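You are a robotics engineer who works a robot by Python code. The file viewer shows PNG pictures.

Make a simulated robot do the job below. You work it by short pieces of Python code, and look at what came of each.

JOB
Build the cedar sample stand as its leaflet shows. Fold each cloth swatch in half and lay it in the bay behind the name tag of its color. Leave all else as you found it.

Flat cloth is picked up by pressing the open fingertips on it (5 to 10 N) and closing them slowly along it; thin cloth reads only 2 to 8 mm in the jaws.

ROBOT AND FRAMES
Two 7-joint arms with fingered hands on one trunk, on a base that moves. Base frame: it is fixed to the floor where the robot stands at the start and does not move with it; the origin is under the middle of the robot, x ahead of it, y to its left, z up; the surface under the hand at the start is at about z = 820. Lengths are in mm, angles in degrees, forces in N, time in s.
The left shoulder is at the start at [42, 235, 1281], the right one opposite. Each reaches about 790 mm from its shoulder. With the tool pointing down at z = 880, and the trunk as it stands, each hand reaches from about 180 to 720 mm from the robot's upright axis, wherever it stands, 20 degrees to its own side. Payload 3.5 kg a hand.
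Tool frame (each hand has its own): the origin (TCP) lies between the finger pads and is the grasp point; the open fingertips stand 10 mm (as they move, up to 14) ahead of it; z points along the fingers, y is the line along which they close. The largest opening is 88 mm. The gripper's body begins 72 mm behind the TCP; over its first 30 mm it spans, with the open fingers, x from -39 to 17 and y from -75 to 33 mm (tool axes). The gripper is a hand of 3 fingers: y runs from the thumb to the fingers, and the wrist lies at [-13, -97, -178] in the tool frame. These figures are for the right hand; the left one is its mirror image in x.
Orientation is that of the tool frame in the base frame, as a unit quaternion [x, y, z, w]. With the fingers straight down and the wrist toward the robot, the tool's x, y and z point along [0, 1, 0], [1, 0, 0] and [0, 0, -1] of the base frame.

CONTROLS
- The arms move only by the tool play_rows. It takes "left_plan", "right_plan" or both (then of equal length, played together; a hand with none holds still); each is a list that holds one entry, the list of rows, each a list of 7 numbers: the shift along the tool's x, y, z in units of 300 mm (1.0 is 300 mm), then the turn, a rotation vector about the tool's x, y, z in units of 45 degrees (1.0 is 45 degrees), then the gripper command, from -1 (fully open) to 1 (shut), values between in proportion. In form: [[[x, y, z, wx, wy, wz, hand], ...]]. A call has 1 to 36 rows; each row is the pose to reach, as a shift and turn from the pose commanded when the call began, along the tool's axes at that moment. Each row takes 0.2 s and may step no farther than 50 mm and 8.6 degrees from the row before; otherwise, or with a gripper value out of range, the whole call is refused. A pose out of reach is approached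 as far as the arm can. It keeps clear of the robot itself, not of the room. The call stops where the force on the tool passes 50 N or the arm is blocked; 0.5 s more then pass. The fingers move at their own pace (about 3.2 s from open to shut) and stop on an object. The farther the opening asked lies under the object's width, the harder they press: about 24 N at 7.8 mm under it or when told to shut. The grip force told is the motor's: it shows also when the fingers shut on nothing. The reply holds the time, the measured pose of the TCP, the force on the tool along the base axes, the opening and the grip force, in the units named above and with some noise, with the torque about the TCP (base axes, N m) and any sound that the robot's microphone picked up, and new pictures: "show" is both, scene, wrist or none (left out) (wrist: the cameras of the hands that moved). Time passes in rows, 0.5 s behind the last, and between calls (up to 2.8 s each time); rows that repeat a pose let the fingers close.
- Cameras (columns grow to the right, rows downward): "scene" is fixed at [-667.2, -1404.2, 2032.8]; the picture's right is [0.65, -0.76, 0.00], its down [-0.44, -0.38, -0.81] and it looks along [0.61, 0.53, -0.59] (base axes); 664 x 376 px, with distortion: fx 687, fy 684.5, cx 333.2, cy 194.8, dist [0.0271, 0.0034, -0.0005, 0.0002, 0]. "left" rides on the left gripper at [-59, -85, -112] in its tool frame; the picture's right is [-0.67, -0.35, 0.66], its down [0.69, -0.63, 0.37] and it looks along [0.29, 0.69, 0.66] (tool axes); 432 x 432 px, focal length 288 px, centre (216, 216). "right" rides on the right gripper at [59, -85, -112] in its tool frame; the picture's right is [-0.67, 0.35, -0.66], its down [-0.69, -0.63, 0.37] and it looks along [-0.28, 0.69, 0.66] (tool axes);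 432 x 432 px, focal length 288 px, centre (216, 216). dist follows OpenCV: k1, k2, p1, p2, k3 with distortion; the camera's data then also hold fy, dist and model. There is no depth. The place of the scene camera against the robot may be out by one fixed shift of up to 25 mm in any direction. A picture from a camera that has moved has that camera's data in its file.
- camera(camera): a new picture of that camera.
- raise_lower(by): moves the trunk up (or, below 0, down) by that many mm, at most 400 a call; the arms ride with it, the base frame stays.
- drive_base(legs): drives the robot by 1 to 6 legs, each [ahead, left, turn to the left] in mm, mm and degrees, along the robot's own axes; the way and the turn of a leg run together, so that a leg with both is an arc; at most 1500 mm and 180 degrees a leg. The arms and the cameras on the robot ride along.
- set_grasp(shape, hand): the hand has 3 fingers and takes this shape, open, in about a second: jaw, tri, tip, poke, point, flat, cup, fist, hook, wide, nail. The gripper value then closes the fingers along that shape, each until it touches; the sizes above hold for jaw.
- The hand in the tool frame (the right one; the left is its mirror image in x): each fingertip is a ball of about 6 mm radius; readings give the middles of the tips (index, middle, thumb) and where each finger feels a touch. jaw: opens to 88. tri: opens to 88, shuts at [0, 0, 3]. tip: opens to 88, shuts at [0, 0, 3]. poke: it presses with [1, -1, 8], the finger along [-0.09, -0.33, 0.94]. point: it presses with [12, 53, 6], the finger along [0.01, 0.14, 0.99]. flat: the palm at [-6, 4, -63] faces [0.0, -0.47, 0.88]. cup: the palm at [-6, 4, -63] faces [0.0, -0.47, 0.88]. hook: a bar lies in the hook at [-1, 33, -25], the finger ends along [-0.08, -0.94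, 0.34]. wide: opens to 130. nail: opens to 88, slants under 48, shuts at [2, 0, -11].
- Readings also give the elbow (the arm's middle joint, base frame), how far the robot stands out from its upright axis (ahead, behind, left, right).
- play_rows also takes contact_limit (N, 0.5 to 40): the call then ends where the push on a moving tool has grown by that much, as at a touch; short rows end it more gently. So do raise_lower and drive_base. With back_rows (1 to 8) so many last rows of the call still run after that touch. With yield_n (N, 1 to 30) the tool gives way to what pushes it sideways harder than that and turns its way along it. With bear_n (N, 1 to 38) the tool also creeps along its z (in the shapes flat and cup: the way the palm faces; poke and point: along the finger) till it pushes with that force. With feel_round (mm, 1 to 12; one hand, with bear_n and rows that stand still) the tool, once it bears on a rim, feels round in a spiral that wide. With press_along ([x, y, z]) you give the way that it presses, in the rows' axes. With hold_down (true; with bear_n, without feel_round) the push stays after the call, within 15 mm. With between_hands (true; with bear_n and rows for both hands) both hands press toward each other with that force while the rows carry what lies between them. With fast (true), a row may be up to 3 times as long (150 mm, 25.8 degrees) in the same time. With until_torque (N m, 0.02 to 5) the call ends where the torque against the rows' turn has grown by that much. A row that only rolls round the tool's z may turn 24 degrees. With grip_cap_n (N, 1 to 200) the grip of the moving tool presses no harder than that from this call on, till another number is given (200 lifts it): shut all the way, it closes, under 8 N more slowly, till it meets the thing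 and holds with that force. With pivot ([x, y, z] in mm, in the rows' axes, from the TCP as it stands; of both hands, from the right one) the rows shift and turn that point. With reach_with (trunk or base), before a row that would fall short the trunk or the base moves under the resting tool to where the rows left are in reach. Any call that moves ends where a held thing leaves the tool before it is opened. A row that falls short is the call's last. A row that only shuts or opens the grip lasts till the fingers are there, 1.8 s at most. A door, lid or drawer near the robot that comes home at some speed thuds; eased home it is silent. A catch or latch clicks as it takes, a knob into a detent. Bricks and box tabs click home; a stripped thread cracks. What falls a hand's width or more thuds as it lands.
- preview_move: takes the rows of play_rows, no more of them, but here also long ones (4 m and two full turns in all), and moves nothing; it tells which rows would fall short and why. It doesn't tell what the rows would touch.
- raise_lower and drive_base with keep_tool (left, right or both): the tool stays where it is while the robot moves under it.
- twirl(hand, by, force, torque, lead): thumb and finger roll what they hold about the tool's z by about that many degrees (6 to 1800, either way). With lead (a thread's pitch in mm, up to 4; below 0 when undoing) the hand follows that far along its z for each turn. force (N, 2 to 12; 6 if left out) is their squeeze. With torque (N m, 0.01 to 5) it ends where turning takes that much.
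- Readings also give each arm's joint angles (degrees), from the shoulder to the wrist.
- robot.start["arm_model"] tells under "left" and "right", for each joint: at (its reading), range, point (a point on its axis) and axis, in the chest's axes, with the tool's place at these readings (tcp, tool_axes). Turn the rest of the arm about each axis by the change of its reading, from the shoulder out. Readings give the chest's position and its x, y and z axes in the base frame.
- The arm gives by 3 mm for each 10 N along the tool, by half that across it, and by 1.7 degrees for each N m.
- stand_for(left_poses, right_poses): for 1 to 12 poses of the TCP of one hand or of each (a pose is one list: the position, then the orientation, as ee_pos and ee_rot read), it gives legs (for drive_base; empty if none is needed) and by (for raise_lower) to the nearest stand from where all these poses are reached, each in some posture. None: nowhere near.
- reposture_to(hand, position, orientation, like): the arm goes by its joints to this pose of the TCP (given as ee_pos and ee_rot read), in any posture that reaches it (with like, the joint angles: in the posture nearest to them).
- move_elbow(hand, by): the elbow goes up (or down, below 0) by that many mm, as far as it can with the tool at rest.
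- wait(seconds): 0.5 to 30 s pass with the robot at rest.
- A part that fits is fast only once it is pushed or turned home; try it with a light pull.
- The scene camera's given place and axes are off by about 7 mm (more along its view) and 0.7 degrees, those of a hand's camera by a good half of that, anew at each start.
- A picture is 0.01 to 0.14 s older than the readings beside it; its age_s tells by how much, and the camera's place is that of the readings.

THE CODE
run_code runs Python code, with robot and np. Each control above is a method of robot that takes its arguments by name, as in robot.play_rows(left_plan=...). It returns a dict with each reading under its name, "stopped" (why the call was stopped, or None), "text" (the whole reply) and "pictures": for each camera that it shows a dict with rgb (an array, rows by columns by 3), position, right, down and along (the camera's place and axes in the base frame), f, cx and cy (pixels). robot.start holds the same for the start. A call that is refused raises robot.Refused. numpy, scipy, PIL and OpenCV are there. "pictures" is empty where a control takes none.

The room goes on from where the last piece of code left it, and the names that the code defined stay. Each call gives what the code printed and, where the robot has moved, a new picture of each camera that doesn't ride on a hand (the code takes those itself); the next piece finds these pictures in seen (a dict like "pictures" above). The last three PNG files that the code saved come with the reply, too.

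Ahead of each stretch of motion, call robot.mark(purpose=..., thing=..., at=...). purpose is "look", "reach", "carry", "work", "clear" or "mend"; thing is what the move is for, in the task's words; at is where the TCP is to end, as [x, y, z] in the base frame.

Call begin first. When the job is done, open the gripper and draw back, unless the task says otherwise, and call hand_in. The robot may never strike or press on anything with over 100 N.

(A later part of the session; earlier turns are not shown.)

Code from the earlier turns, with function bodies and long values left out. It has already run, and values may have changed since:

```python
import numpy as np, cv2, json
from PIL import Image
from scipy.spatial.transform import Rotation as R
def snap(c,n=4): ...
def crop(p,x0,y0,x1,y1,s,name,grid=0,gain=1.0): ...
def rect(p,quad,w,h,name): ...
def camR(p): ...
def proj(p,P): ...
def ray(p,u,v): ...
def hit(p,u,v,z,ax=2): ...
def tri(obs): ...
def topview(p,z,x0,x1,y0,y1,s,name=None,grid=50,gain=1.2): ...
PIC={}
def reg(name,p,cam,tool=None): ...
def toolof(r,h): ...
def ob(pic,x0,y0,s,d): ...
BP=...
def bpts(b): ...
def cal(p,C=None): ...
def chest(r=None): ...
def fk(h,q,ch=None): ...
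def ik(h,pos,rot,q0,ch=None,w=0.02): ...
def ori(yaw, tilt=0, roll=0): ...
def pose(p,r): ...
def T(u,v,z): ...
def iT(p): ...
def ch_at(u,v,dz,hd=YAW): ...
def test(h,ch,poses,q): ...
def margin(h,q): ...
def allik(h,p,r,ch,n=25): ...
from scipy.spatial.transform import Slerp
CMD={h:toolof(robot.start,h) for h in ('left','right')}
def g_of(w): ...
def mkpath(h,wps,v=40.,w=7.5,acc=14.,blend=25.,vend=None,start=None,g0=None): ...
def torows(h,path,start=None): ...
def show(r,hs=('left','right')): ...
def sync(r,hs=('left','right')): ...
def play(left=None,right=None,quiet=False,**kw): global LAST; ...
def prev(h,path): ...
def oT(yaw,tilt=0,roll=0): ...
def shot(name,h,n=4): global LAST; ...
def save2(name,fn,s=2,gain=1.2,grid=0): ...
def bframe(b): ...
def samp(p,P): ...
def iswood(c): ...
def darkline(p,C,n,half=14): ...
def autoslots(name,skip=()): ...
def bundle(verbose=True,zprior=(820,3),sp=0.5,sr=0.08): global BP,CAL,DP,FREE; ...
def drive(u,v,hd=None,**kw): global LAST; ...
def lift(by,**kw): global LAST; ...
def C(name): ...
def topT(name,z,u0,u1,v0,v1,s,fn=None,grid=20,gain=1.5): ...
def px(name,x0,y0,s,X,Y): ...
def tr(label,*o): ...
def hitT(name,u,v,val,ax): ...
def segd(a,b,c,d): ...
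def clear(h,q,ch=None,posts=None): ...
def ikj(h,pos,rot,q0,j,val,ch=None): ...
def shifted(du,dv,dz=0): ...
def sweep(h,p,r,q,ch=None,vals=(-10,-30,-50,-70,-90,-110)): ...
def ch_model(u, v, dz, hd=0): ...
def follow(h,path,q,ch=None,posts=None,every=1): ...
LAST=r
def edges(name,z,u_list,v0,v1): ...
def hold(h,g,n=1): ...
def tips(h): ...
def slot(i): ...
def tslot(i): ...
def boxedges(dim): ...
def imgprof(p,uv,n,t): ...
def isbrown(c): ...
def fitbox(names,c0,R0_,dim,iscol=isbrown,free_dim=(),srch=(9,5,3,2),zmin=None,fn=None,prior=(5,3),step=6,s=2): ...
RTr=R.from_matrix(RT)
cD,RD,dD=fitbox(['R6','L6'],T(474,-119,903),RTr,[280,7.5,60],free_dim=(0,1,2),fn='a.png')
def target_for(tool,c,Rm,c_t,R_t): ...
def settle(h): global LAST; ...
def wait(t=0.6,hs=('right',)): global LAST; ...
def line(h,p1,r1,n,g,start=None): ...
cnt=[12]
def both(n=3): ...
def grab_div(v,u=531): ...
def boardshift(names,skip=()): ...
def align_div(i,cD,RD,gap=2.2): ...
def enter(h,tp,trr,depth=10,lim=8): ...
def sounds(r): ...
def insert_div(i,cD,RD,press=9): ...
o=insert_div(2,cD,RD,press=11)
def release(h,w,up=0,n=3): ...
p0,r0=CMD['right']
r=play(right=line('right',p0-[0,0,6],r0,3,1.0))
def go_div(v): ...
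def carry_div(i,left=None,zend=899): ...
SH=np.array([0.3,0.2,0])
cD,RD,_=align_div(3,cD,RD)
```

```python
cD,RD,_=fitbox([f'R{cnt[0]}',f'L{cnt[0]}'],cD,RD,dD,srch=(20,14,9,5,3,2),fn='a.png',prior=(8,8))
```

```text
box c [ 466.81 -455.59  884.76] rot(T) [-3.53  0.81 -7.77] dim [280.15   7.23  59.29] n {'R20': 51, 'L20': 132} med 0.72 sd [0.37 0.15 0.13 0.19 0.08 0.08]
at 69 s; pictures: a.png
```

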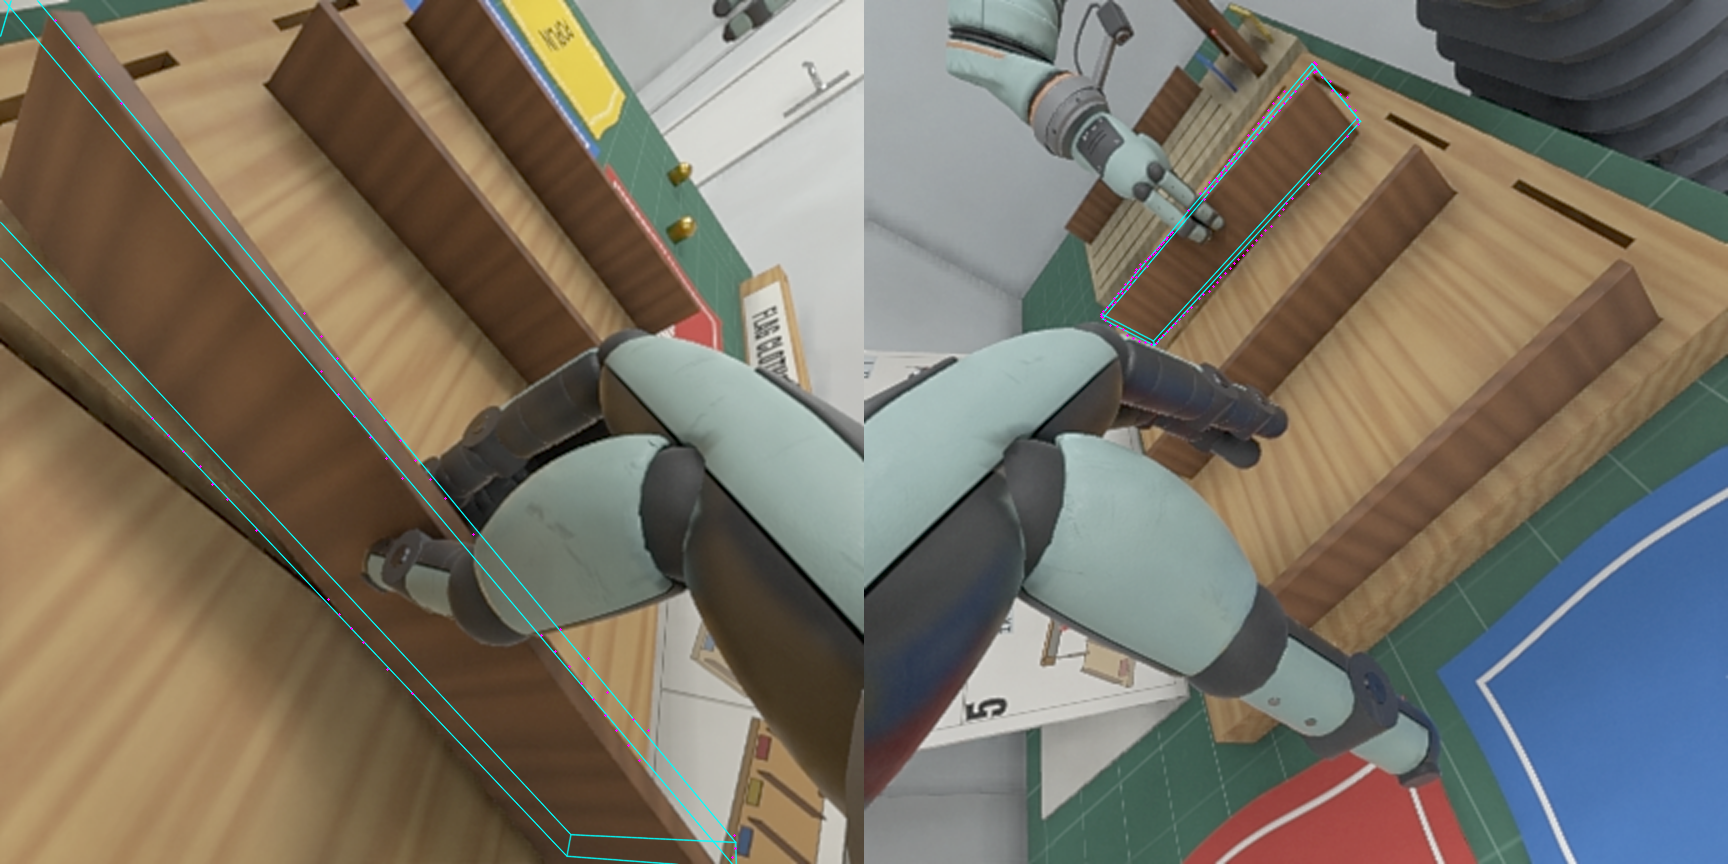

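```python
def fitdiv(names,c0,yaws=(0,),fn='a.png',**kw):
    import io,contextlib
    best=None
    for y in yaws:
        buf=io.StringIO()
        with contextlib.redirect_stdout(buf): o=fitbox(names,c0,R.from_euler('z',y,degrees=True)*RTr,dD,srch=(10,6,4,2),**kw)
        t=buf.getvalue(); n=sum(eval(t[t.index('{'):t.index('}')+1]).values()); med=float(t.split('med')[1].split()[0])
        if best is None or n/(med+.2)>best[0]: best=(n/(med+.2),o)
    return fitbox(names,best[1][0],best[1][1],dD,srch=(3,2),fn=fn,**kw)
_=fitdiv([f'R{cnt[0]}',f'L{cnt[0]}'],T(473,-455,883),(-14,-11,-8),fn=None)
wait(0.5); tips('right')
cD,RD,_=fitdiv(both(2),T(473,-455,883),(-17,-14,-11,-8,-5,-2,1,4,7,10))
```

```text
box c [ 472.89 -455.35  882.78] rot(T) [ -0.04   0.95 -11.68] dim [280.15   7.23  59.29] n {'R20': 113, 'L20': 162} med 0.2 sd [0.1  0.08 0.08 0.08 0.05 0.04]
t 70.0 stopped: None
  right T [ 472.6 -452.7  897.3] yaw 88.18 zax [ 0.006  0.006 -1.   ] F [ 1.  -0.7 -1.1] Tq [0.23 0.15 0.15] w 0.8 gf 24.2 q [ 77.  47. -67. 107. 106. -62.  -0.]
   left_mean force [0.28, 1.41, -0.06]
   right_mean force [0.85, -0.91, -1.05]
   right_touch [[6.7, 2.3, 4.1], [-8.7, 0.8, 2.6], [2.5, -5.1, 1.9]]
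right tips [[5.9, 5.8, 4.0], [-9.1, 4.1, 2.4], [3.7, -9.3, 1.7]] [('right_touch', [[6.7, 2.3, 4.1], [-8.7, 0.8, 2.6], [2.5, -5.1, 1.9]])]
box c [ 473.16 -455.3   882.76] rot(T) [  0.42   0.84 -12.  ] dim [280.15   7.23  59.29] n {'R21': 112, 'L21': 161} med 0.21 sd [0.1  0.08 0.07 0.08 0.05 0.04]
at 70 s; pictures: scene, a.png
```

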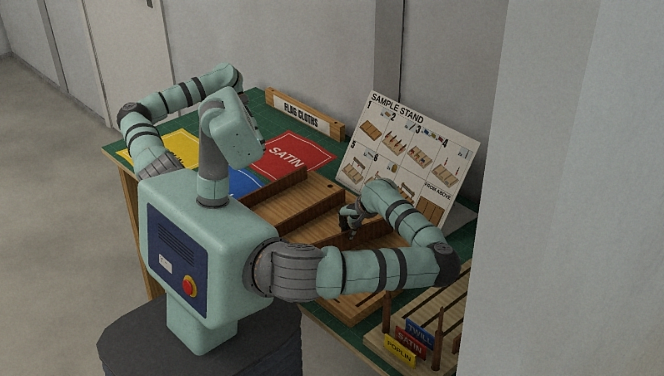

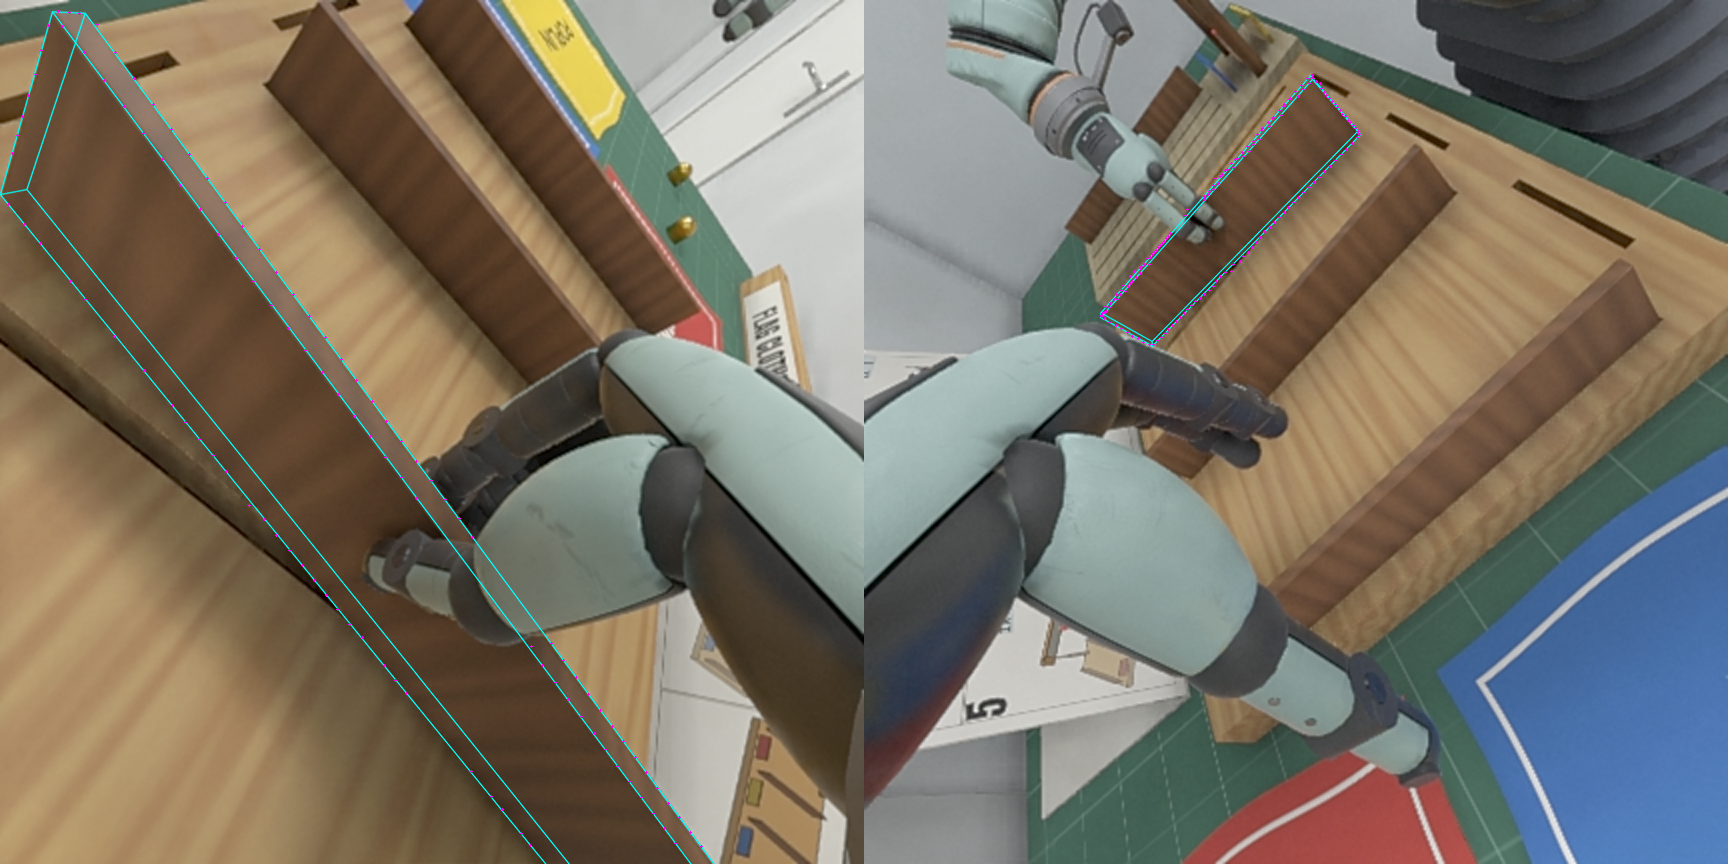

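```python
def align_div(i,cD,RD,gap=2.2,n=4,yaws=(0,)):
    s=slot(i)+SH; sync(LAST); ct=T(s[0],s[1],BP['zt']+29.7+gap)
    tp,trr=target_for(toolof(LAST,'right'),cD,RD,ct,RTr)
    p0,r0=CMD['right']; sl=Slerp([0,1],R.concatenate([r0,trr])); f=(1-np.cos(np.pi*np.arange(1,n+1)/n))/2
    r=play(right=[(p0+(tp-p0)*min(1,2*x),sl(x),1.0) for x in f]+[(tp,trr,1.0)]*2)
    out=fitdiv(both(),ct,yaws); print('target',iT(ct)); tips('right'); return out
robot.mark(purpose='mend',thing='third divider, turned in the fingers',at=T(474,-455,899).tolist())
cD,RD,_=align_div(3,cD,RD,gap=3.5,n=8,yaws=(-4,0,4,8,12))
```

```text
t 72.1 stopped: None
  right T [ 472.8 -452.9  898.9] yaw 100.10 zax [ 0.024  0.003 -1.   ] F [-1.8 -2.4 -3. ] Tq [ 0.38 -0.13 -0.13] w 1.4 gf 24.3 q [ 77.  45. -66. 103. 116. -68. -15.]
   left_mean force [0.28, 1.42, -0.05]
   right_mean force [-1.89, -2.31, -2.95]
   right_touch [[6.4, 3.0, 4.4], [-8.6, 4.2, 3.4], [0.5, -4.9, 1.8]]
   right joints allow a turn about the tool's z of [120.0, -90.0]
box c [ 475.42 -454.63  884.2 ] rot(T) [-3.15  1.19 14.18] dim [280.15   7.23  59.29] n {'R22': 120, 'L22': 129} med 0.17 sd [0.21 0.07 0.08 0.07 0.04 0.03]
target [ 474.4 -455.2  883.9]
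right tips [[6.0, 4.9, 4.3], [-7.4, 6.9, 3.0], [-0.1, -7.6, 2.3]] [('right_touch', [[6.4, 3.0, 4.4], [-8.6, 4.2, 3.4], [0.5, -4.9, 1.8]])]
at 72 s; pictures: scene, a.png
```

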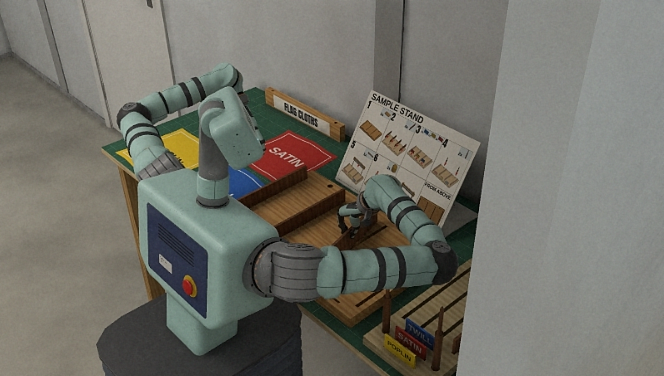

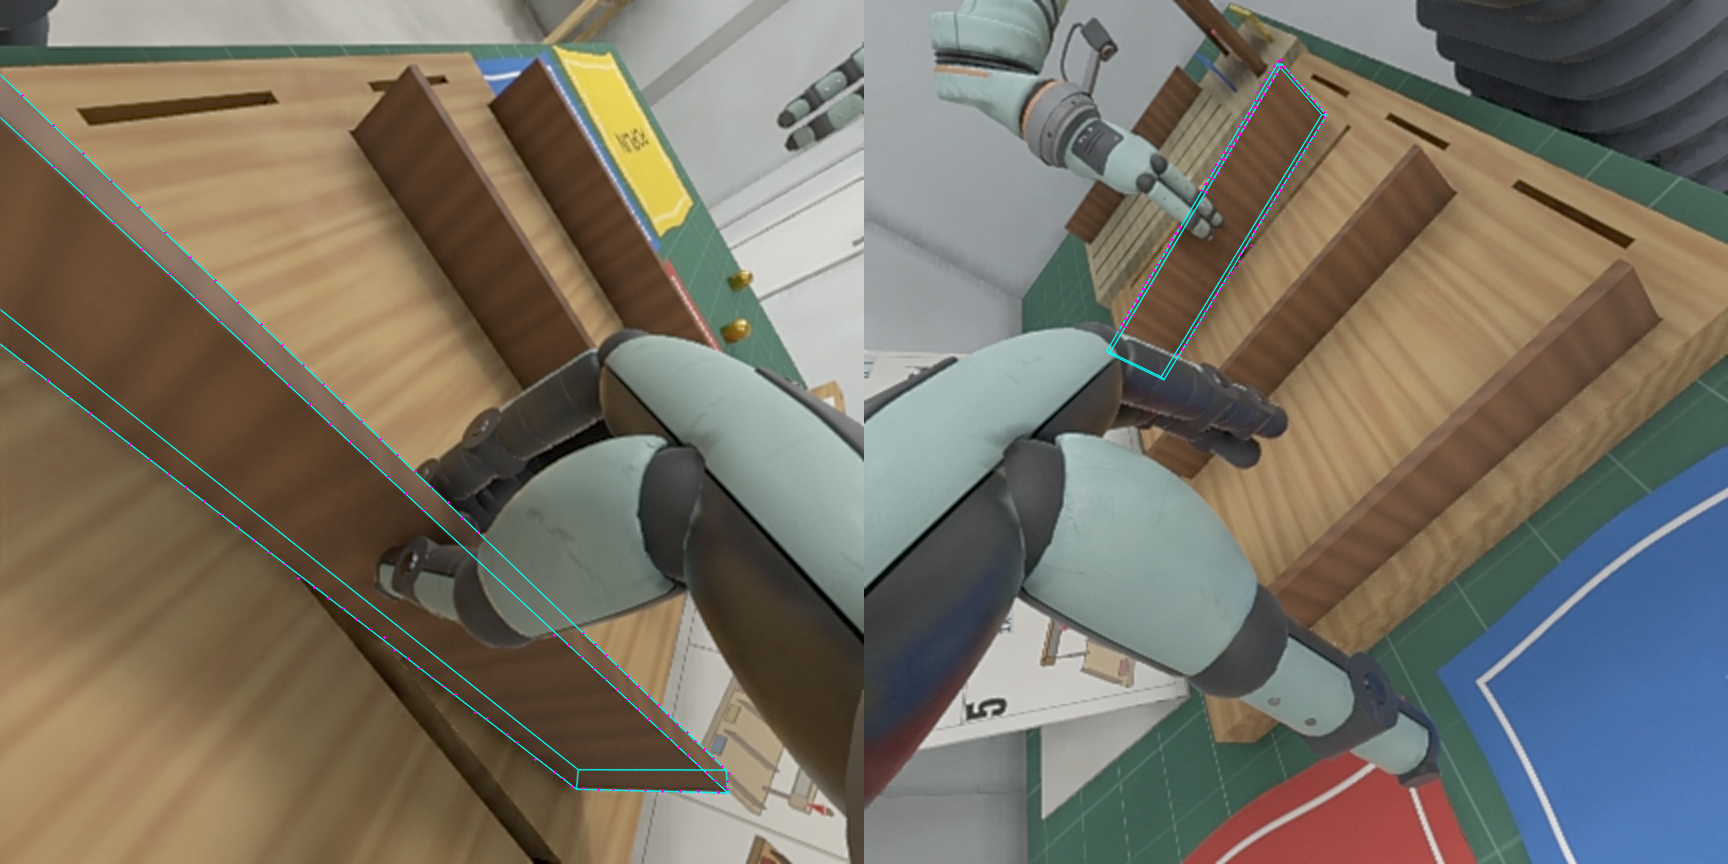

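```python
sync(LAST); p0,r0=CMD['right']
rr=R.from_rotvec(T(np.radians(1.5),np.radians(-1.0),0))*R.from_euler('z',-10,degrees=True)*r0
sl=Slerp([0,1],R.concatenate([r0,rr])); f=(1-np.cos(np.pi*np.arange(1,9)/8))/2
r=play(right=[(p0+[0,0,2*min(1,2*x)],sl(x),1.0) for x in f],grip_cap_n=12); tips('right')
cD,RD,_=fitdiv(both(2),T(474,-455,886),(-12,-8,-4,0,4,8,12),fn=None)
for k in range(2):
    wait(0.5); tips('right')
    cD,RD,_=fitdiv(both(2),T(474,-455,886),(-12,-8,-4,0,4,8,12))
```

```text
t 74.2 stopped: None
  right T [ 472.6 -453.   900.2] yaw 90.16 zax [ 0.045  0.026 -0.999] F [-0.5 -1.  -1.8] Tq [ 0.12 -0.06 -0.08] w 2.2 gf 11.9 q [ 76.  48. -66. 108. 105. -62.  -3.]
   right_touch [[3.9, 1.3, 4.0], [-8.5, 2.5, 2.8], [-0.2, -5.9, 2.1]]
   right joints allow a turn about the tool's z of [110.0, -110.0]
right tips [[4.1, 4.4, 3.2], [-9.1, 7.3, 2.4], [-1.2, -9.9, 3.2]] [('right_touch', [[3.9, 1.3, 4.0], [-8.5, 2.5, 2.8], [-0.2, -5.9, 2.1]])]
box c [ 475.97 -455.03  885.17] rot(T) [1.57 1.58 7.28] dim [280.15   7.23  59.29] n {'R23': 117, 'L23': 128} med 0.19 sd [0.2  0.06 0.09 0.07 0.05 0.04]
t 74.7 stopped: None
  right T [ 473.1 -452.8  900.6] yaw 90.16 zax [ 0.045  0.026 -0.999] F [ 0.6 -1.6 -3.2] Tq [0.23 0.09 0.02] w 2.2 gf 12.0 q [ 76.  48. -66. 108. 105. -62.  -3.]
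   left_mean force [0.27, 1.43, -0.07]
   right_mean force [0.18, -1.33, -2.83]
   right_touch [[4.8, 1.4, 3.3], [-9.2, 3.3, 4.1], [1.6, -6.6, 2.7]]
right tips [[4.1, 4.4, 3.2], [-9.1, 7.3, 2.4], [0.1, -9.8, 2.4]] [('right_touch', [[4.8, 1.4, 3.3], [-9.2, 3.3, 4.1], [1.6, -6.6, 2.7]])]
box c [ 475.96 -454.9   885.63] rot(T) [2.25 1.24 4.71] dim [280.15   7.23  59.29] n {'R24': 123, 'L24': 128} med 0.21 sd [0.19 0.07 0.09 0.07 0.05 0.04]
t 75.2 stopped: None
  right T [ 473.1 -452.8  900.6] yaw 90.16 zax [ 0.045  0.026 -0.999] F [ 0.7 -1.4 -3.2] Tq [0.22 0.08 0.03] w 2.2 gf 11.7 q [ 76.  48. -66. 108. 105. -62.  -3.]
   left_mean force [0.3, 1.42, -0.05]
   right_mean force [0.4, -1.52, -3.15]
   right_touch [[5.1, 2.1, 3.0], [-9.0, 2.5, 3.2], [1.3, -6.3, 3.3]]
right tips [[4.1, 4.4, 3.2], [-9.1, 7.3, 2.4], [0.1, -9.8, 2.4]] [('right_touch', [[5.1, 2.1, 3.0], [-9.0, 2.5, 3.2], [1.3, -6.3, 3.3]])]
box c [ 475.86 -454.95  885.68] rot(T) [2.39 1.23 4.18] dim [280.15   7.23  59.29] n {'R25': 124, 'L25': 128} med 0.22 sd [0.2  0.06 0.09 0.07 0.05 0.04]
at 75 s; pictures: scene, a.png
```

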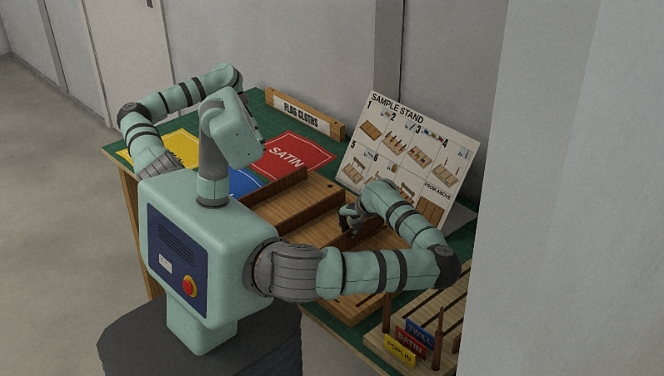

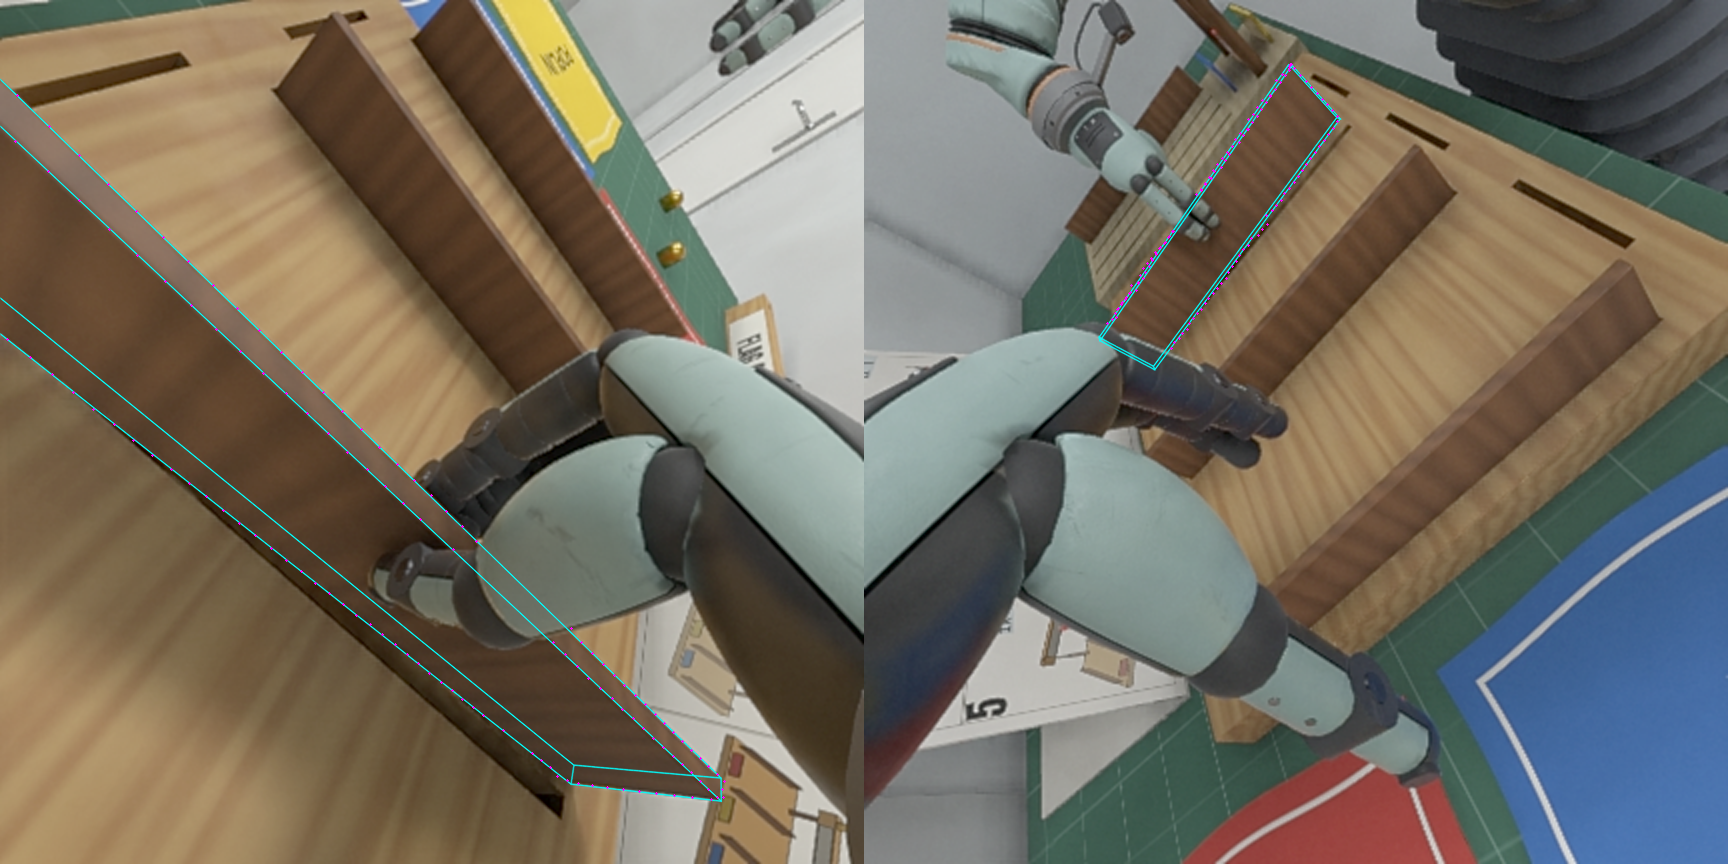

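```python
cD,RD,_=align_div(3,cD,RD,gap=2.5,n=6,yaws=(-4,0,4))
```

```text
t 77.0 stopped: None
  right T [ 471.7 -452.6  897.3] yaw 85.61 zax [ 0.066 -0.017 -0.998] F [-2.5 -1.1 -1.1] Tq [ 0.08 -0.15 -0.05] w 2.2 gf 11.9 q [ 78.  48. -68. 111.  98. -62.   7.]
   left_mean force [0.3, 1.4, -0.08]
   right_mean force [-2.09, -0.97, -0.68]
   right_touch [[5.1, 1.7, 4.4], [-8.7, 1.8, 2.7], [-0.1, -5.9, 3.3]]
   right joints allow a turn about the tool's z of [100.0, -110.0]
box c [ 474.37 -456.72  883.84] rot(T) [ 0.44  0.48 -0.14] dim [280.15   7.23  59.29] n {'R26': 126, 'L26': 131} med 0.32 sd [0.23 0.07 0.11 0.09 0.05 0.04]
target [ 474.4 -455.2  882.9]
right tips [[4.1, 4.4, 3.2], [-9.1, 6.0, 2.7], [0.1, -9.8, 2.4]] [('right_touch', [[5.1, 1.7, 4.4], [-8.7, 1.8, 2.7], [-0.1, -5.9, 3.3]])]
at 77 s; pictures: scene, a.png
```

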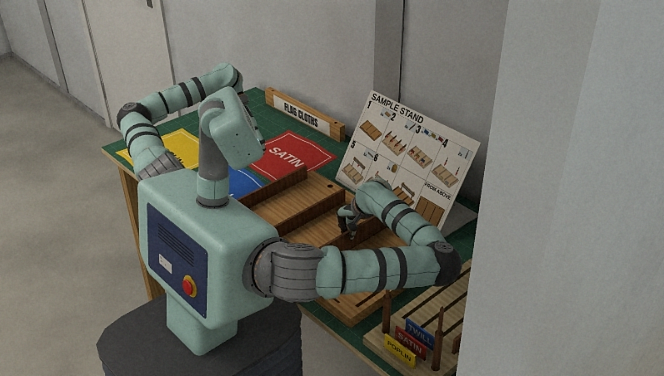

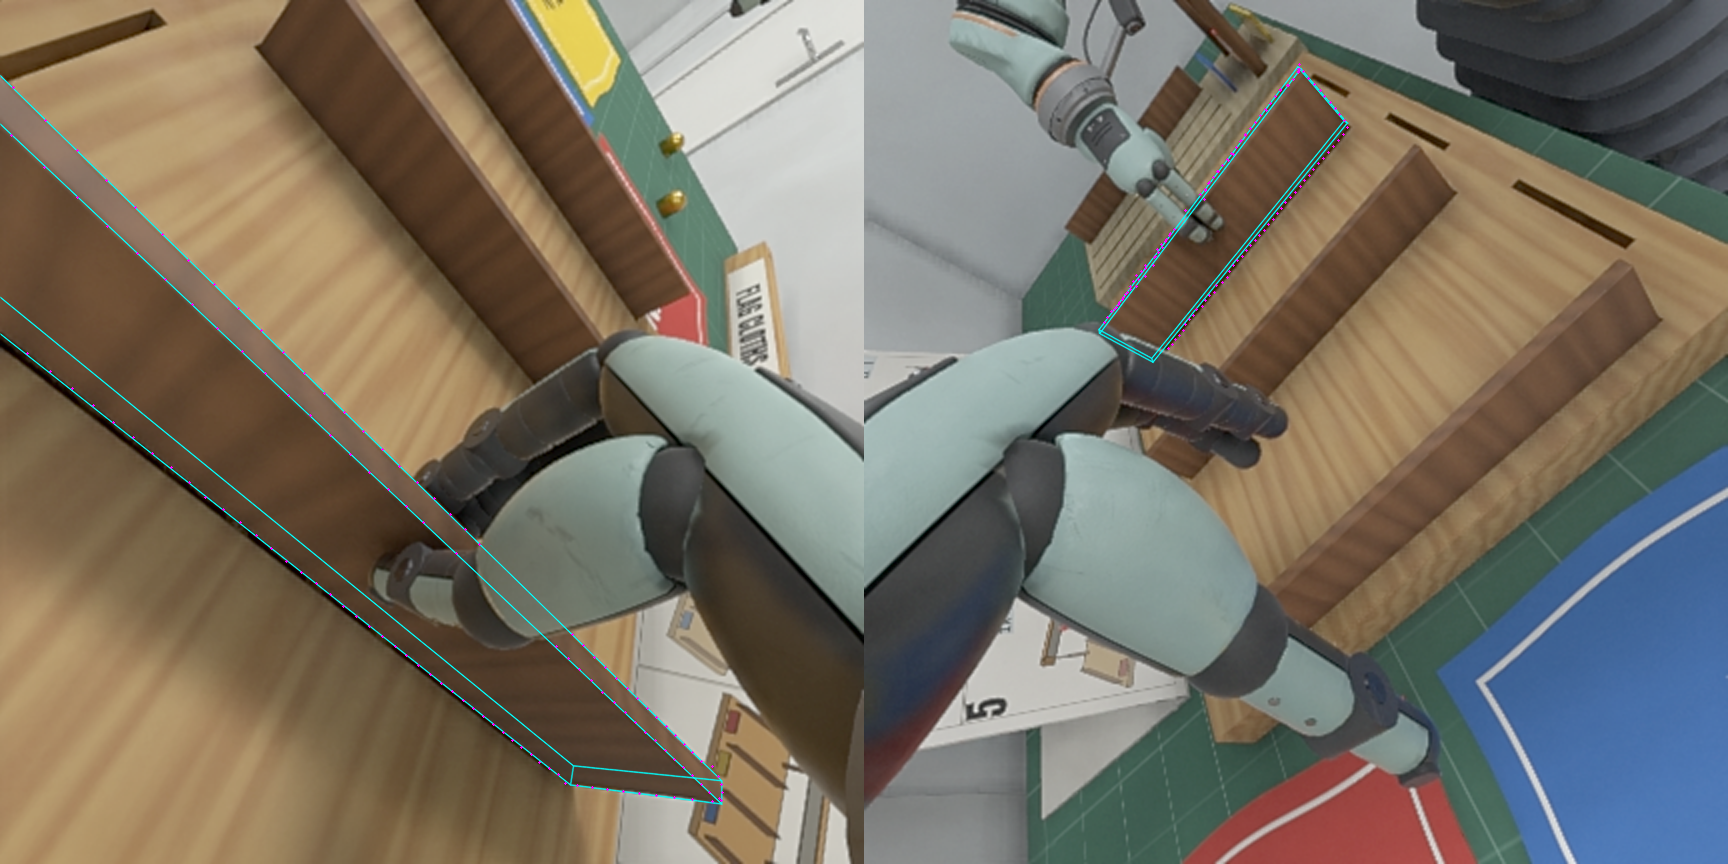

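```python
nm=[f'R{cnt[0]}',f'L{cnt[0]}']
cD,RD,_=fitbox(nm,cD,RD,dD,srch=(3,2),zmin=862)
_=fitbox(nm[:1],cD,RD,dD,srch=(3,2))
for n_ in ('R25','R26'):
    print(iT(PIC[n_]['position']-PIC[n_]['tool'][1].apply([59,-85,-112])),iT(PIC[n_]['tool'][0]))
```

```text
box c [ 474.18 -457.02  884.16] rot(T) [ 0.3   0.56 -0.04] dim [280.15   7.23  59.29] n {'R26': 85, 'L26': 85} med 0.2 sd [0.26 0.15 0.12 0.27 0.08 0.06]
box c [ 471.27 -456.68  883.85] rot(T) [ 0.45 -0.09 -0.57] dim [280.15   7.23  59.29] n {'R26': 124} med 0.14 sd [1.47 0.23 0.52 0.17 0.16 0.11]
[ 473.  -453.3  900.1] [ 473.1 -452.8  900.6]
[ 471.8 -453.3  896.9] [ 471.7 -452.6  897.3]
at 77 s; pictures: none, as the robot has not moved
```

```python
wait(0.7); tips('right')
nm=both()
cD,RD,_=fitbox(nm,cD,RD,dD,srch=(5,3,2),zmin=862,fn='a.png')
_=fitbox(nm[:1],cD,RD,dD,srch=(3,2))
```

```text
t 77.7 stopped: None
  right T [ 471.7 -452.6  897.3] yaw 85.61 zax [ 0.066 -0.017 -0.998] F [-2.5 -1.1 -1.1] Tq [ 0.09 -0.16 -0.05] w 2.2 gf 12.5 q [ 78.  48. -68. 111.  98. -62.   7.]
   left_mean force [0.32, 1.4, -0.07]
   right_mean force [-2.58, -0.81, -1.14]
   right_touch [[4.9, 2.7, 4.1], [-8.8, 1.3, 3.2], [1.6, -5.9, 2.9]]
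right tips [[4.1, 4.4, 3.2], [-9.1, 6.0, 2.7], [0.1, -9.8, 2.4]] [('right_touch', [[4.9, 2.7, 4.1], [-8.8, 1.3, 3.2], [1.6, -5.9, 2.9]])]
box c [ 474.09 -457.06  884.18] rot(T) [ 0.2   0.58 -0.03] dim [280.15   7.23  59.29] n {'R27': 85, 'L27': 89} med 0.23 sd [0.27 0.15 0.13 0.26 0.09 0.06]
box c [ 471.68 -456.59  883.77] rot(T) [ 0.42 -0.05 -0.55] dim [280.15   7.23  59.29] n {'R27': 124} med 0.14 sd [1.47 0.23 0.52 0.17 0.16 0.11]
at 78 s; pictures: scene, a.png
```

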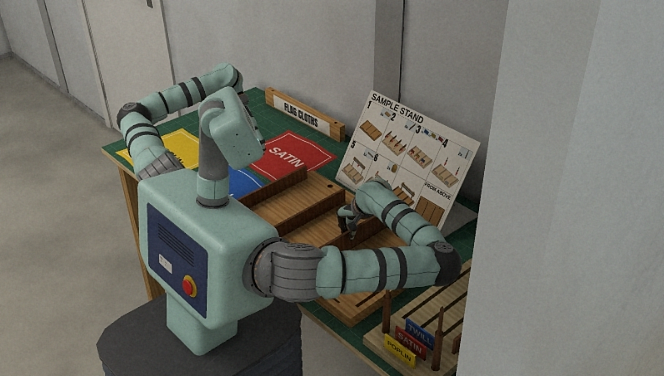

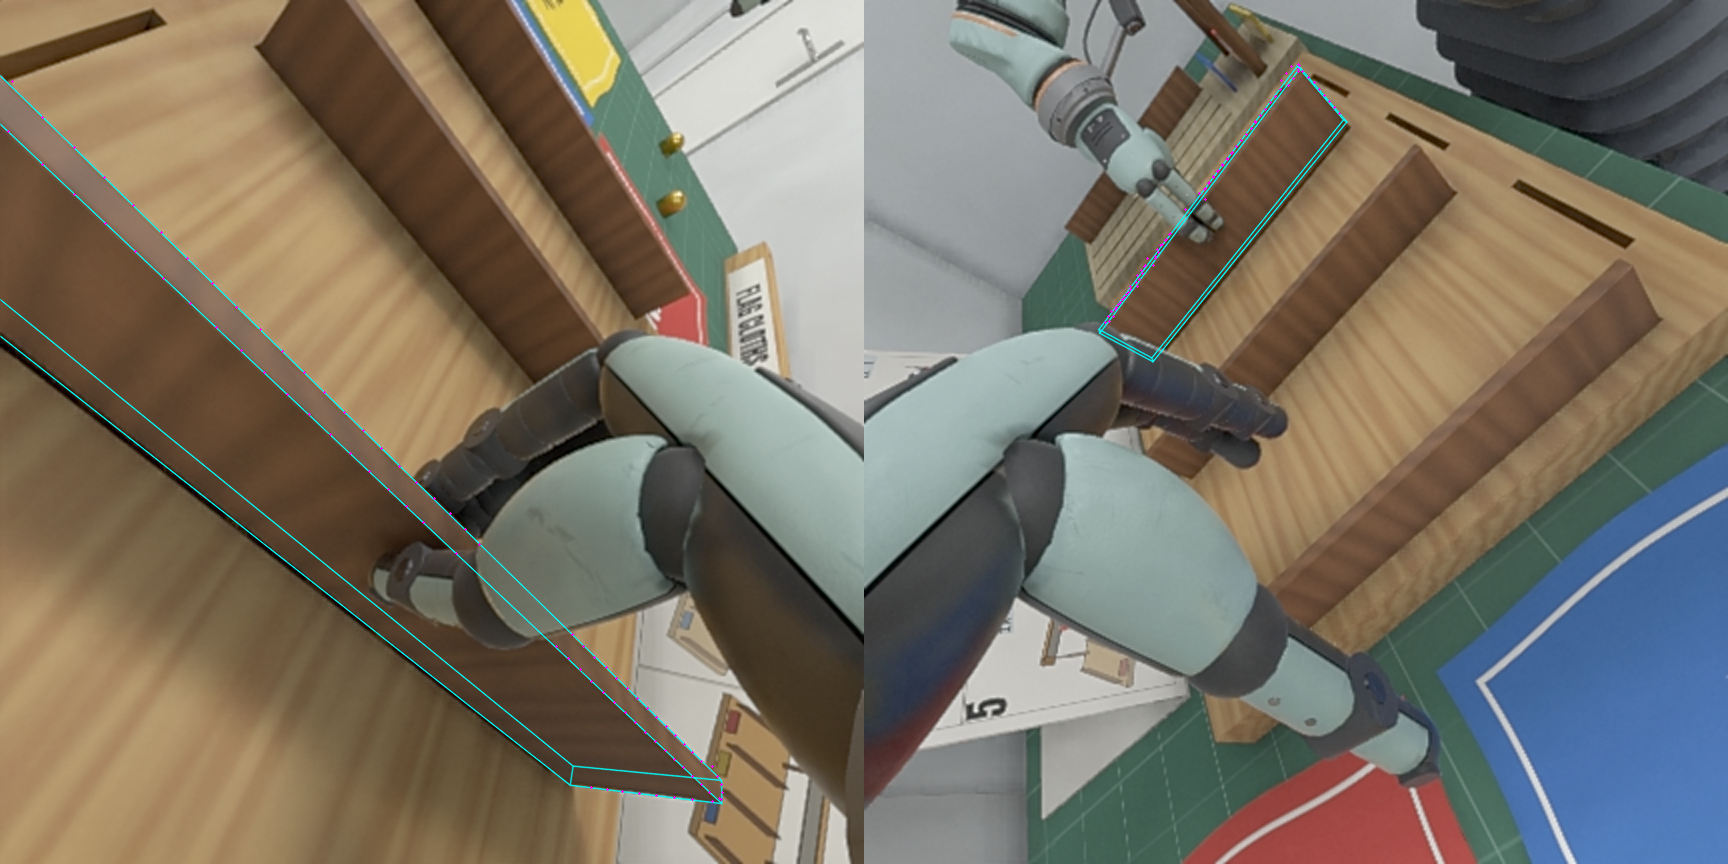

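```python
def nearedge(name,vs,us=range(400,612,10)):
    p=C(name); out=[]
    for u in us:
        t=np.arange(vs-4.15-5,vs-4.15+3,.1); c=samp(p,np.array([T(u,v,BP['zt']) for v in t]))
        if c is None or not(c[:8].mean(0)[0]>60 and c[:8].mean(0)[1]>0.68*c[:8].mean(0)[0]): continue
        d=np.clip(-np.gradient(c[:,1]),0,None)
        if d.max()<0.8: continue
        w=np.clip(d-.5*d.max(),0,None); out.append((u,(w*t).sum()/w.sum()))
    out=np.array(out); k=np.ones(len(out),bool)
    for _ in range(3):
        c=np.polyfit(out[k,0]-474,out[k,1],1); k=np.abs(np.polyval(c,out[:,0]-474)-out[:,1])<0.4
    print(name,'slot centre v %.2f yaw %.2f n %d'%(c[1]+4.15,np.degrees(c[0]),k.sum())); return c[1]+4.15,np.degrees(c[0])
nearedge('R27',-455.3); nearedge('R25',-455.3); nearedge('R15',-287.2); nearedge('R8',-119.3)
for a,vv,z in (('R15',-287,882.7),('R8',-119.3,883)): fitbox([a],T(474,vv,z),RTr,dD,srch=(4,3,2))
crop(PIC['R27'],230,340,390,432,7,'a.png',0,1.8)
crop(PIC['R15'],230,340,390,432,7,'b.png',0,1.8)
crop(PIC['L27'],200,20,270,90,12,'c.png',0,1.5)
```

```text
R27 slot centre v -456.15 yaw 0.08 n 12
R25 slot centre v -456.05 yaw 0.03 n 16
R15 slot centre v -288.60 yaw -0.35 n 2
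Traceback (most recent call last):
  File "code54", line 14, in <module>
    nearedge('R27',-455.3); nearedge('R25',-455.3); nearedge('R15',-287.2); nearedge('R8',-119.3)
                                                                            ~~~~~~~~^^^^^^^^^^^^^
  File "code54", line 12, in nearedge
    c=np.polyfit(out[k,0]-474,out[k,1],1); k=np.abs(np.polyval(c,out[:,0]-474)-out[:,1])<0.4
                 ~~~^^^^^
IndexError: too many indices for array: array is 1-dimensional, but 2 were indexed
at 78 s; pictures: none, as the robot has not moved
```

```python
for a,vv,z in (('R15',-287,882.7),('R8',-119.3,883)): fitbox([a],T(474,vv,z),RTr,dD,srch=(4,3,2))
crop(PIC['R27'],230,340,390,432,7,'a.png',0,1.8)
crop(PIC['R15'],230,340,390,432,7,'b.png',0,1.8)
crop(PIC['L27'],200,20,270,90,12,'c.png',0,1.5)
```

```text
box c [ 472.86 -287.71  883.31] rot(T) [ 0.26  0.14 -0.1 ] dim [280.15   7.23  59.29] n {'R15': 125} med 0.11 sd [1.25 0.26 0.48 0.18 0.14 0.12]
box c [ 473.05 -119.58  883.64] rot(T) [ 0.4  -0.19  0.33] dim [280.15   7.23  59.29] n {'R8': 127} med 0.11 sd [1.33 0.28 0.5  0.18 0.14 0.12]
at 78 s; pictures: a.png, b.png, c.png
```

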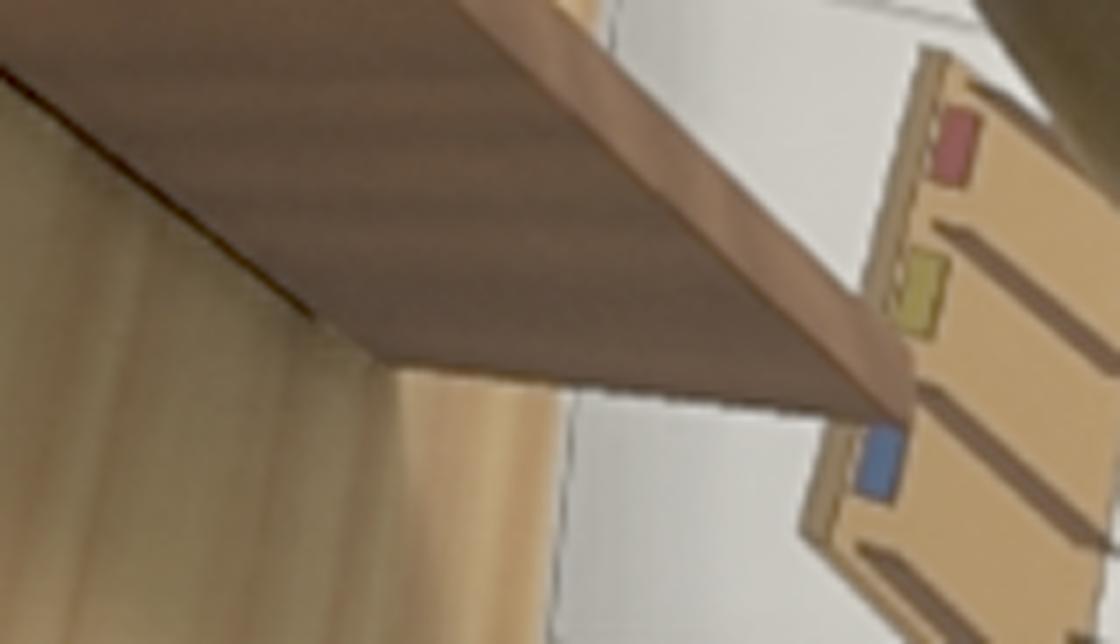

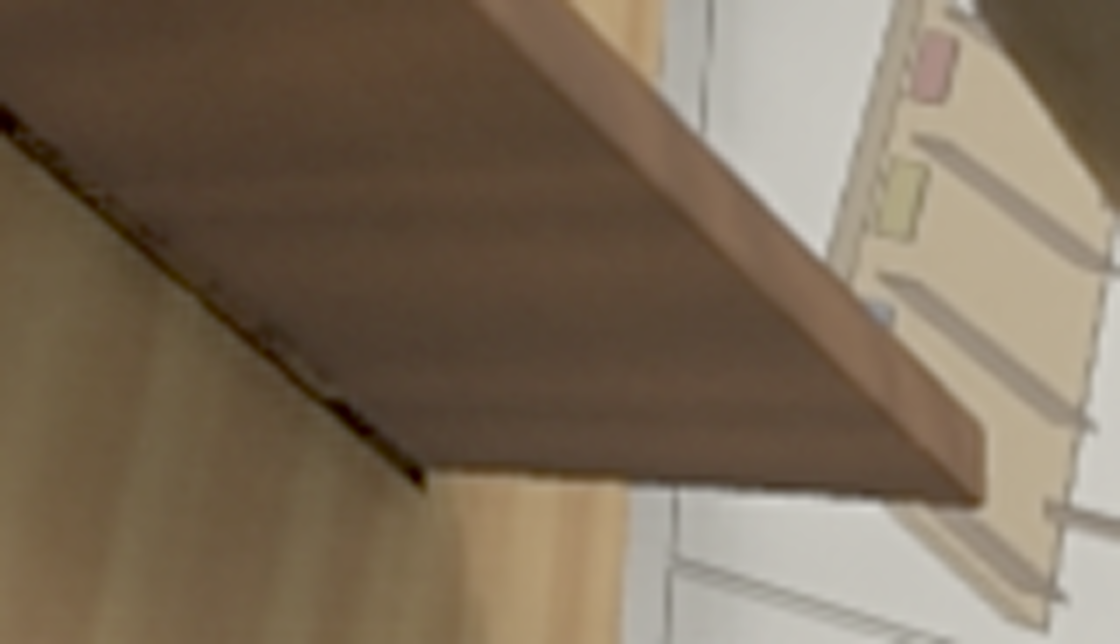

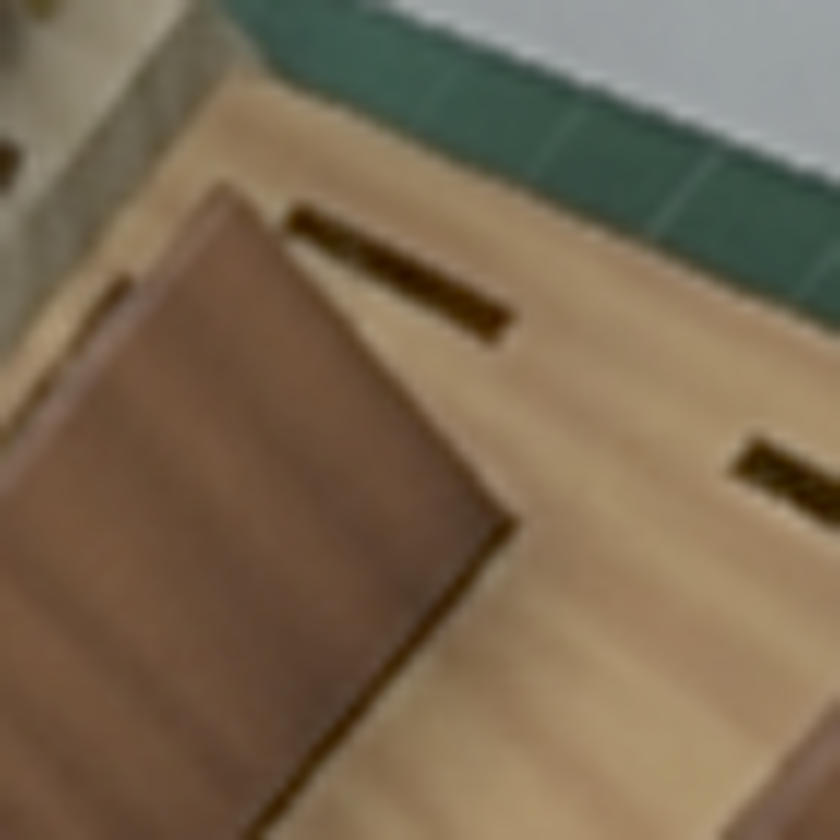

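```python
for n_,pts in (('R27',[(318,322),(375,358)]),('R15',[(425,492),(428,468)]),('R8',[(432,497),(442,462)])):
    print(n_,[hitT(n_,230+X/7-.5,340+Y/7-.5,z,2) for (X,Y),z in zip(pts,(850.7,853.3))])
print('R25',hitT('R25',280,409,850.7,2))
print('tag slot left end',hitT('R27',82,11,850.7,2),hitT('R25',94,32,850.7,2),hitT('R19',97,34.5,850.7,2))
print('div2 foot',hitT('R27',128.5,23.5,850.7,2),hitT('R25',137,45,850.7,2),hitT('R19',138.5,46.5,850.7,2))
a=topT('R27',850.7,560,660,-480,-400,8,grid=10); b=topT('R25',850.7,560,660,-480,-400,8,grid=10)
Image.fromarray(np.hstack([a,b])).save('a.png')
```

```text
R27 [array([ 603.4, -460.1,  850.7]), array([ 611.3, -460.5,  853.3])]
R15 [array([ 616. , -292.1,  850.7]), array([ 612.5, -291.2,  853.3])]
R8 [array([ 616. , -124. ,  850.7]), array([ 613.4, -121.5,  853.3])]
R25 [ 615.6 -459.9  850.7]
tag slot left end [ 315.1 -326.4  850.7] [ 315.1 -326.7  850.7] [ 315.5 -326.   850.7]
div2 foot [ 334.6 -290.2  850.7] [ 334.6 -289.9  850.7] [ 334.8 -290.8  850.7]
at 78 s; pictures: a.png
```

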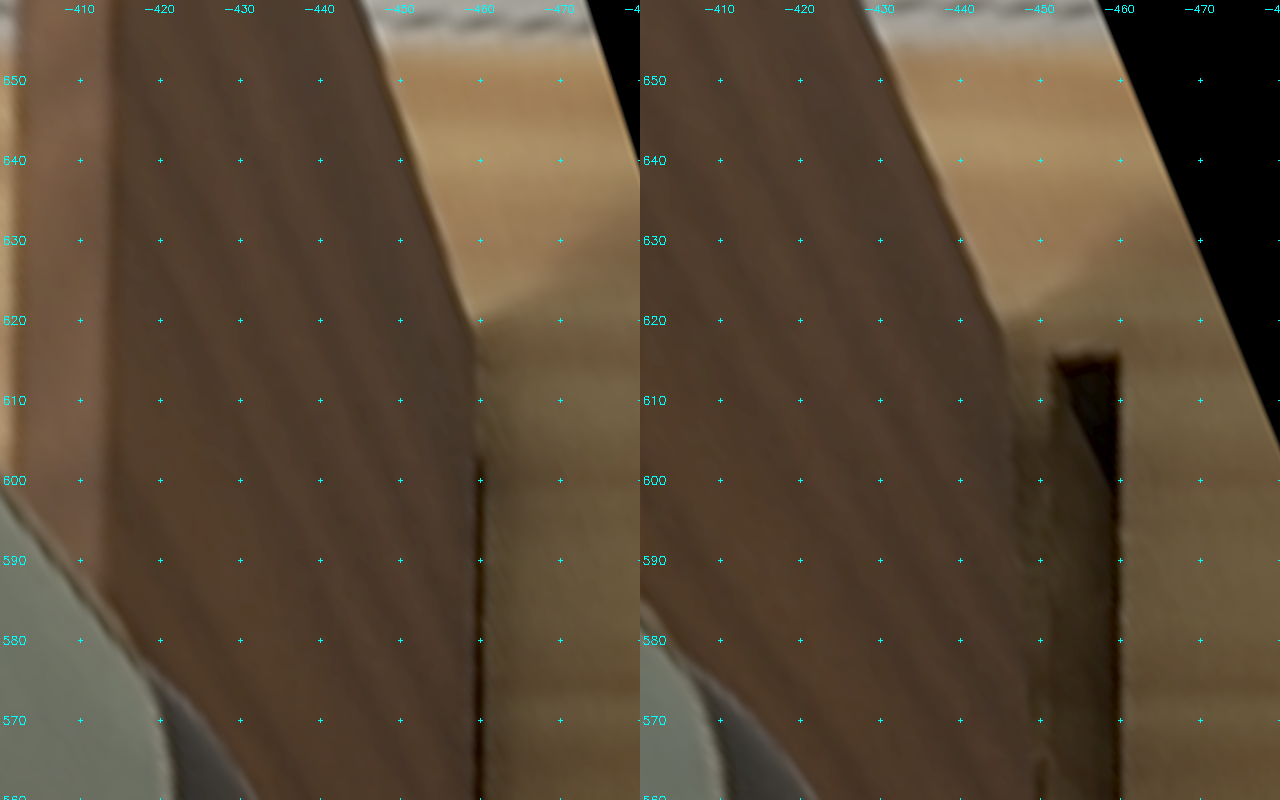

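```python
sync(LAST); p0,r0=CMD['right']
tp=p0+T(0.4,1.1,0); trr=R.from_rotvec(T(np.radians(-.2),np.radians(-.25),np.radians(.25)))*r0
robot.mark(purpose='work',thing='third divider into its slot',at=(tp-[0,0,19.5]).tolist())
r=enter('right',tp,trr,12,lim=6)
if not r['stopped']:
    bot=tp-[0,0,19.5]
    r=play(right=line('right',bot-[0,0,4.5],trr,4,1.0)+[(bot-[0,0,4.5],trr,1.0)])
cD2,RD2,_=fitbox(both(2),cD+toolof(LAST,'right')[0]-p0,RTr,dD,srch=(6,4,3,2),zmin=856,fn='a.png')
```

```text
t 79.2 stopped: None
  right T [ 471.6 -451.2  885.4] yaw 86.07 zax [ 0.068 -0.023 -0.997] F [-0.3 -2.3  0. ] Tq [0.08 0.01 0.06] w 1.9 gf 12.0 q [ 77.  47. -69. 110.  97. -61.   6.]
   right_touch [[4.7, 2.5, 4.2], [-8.3, 3.2, 3.1], [0.8, -6.8, 3.2]]
   right joints allow a turn about the tool's z of [100.0, -250.0]
t 80.3 stopped: None
  right T [ 471.4 -451.   878.1] yaw 86.07 zax [ 0.07  -0.021 -0.997] F [-0.9 -4.4 10.2] Tq [ 0.06 -0.09 -0.05] w 2.2 gf 11.8 q [ 76.  46. -69. 109.  96. -61.   6.]
   right_touch [[4.8, 2.1, 3.7], [-9.4, 2.5, 3.5], [0.7, -5.7, 2.8]]
   right joints allow a turn about the tool's z of [100.0, -240.0]
box c [ 474.23 -454.15  864.62] rot(T) [-2.03 -0.01 -0.  ] dim [280.15   7.23  59.29] n {'R28': 82, 'L28': 86} med 0.13 sd [0.2  0.18 0.08 0.39 0.07 0.04]
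at 80 s; pictures: scene, a.png
```

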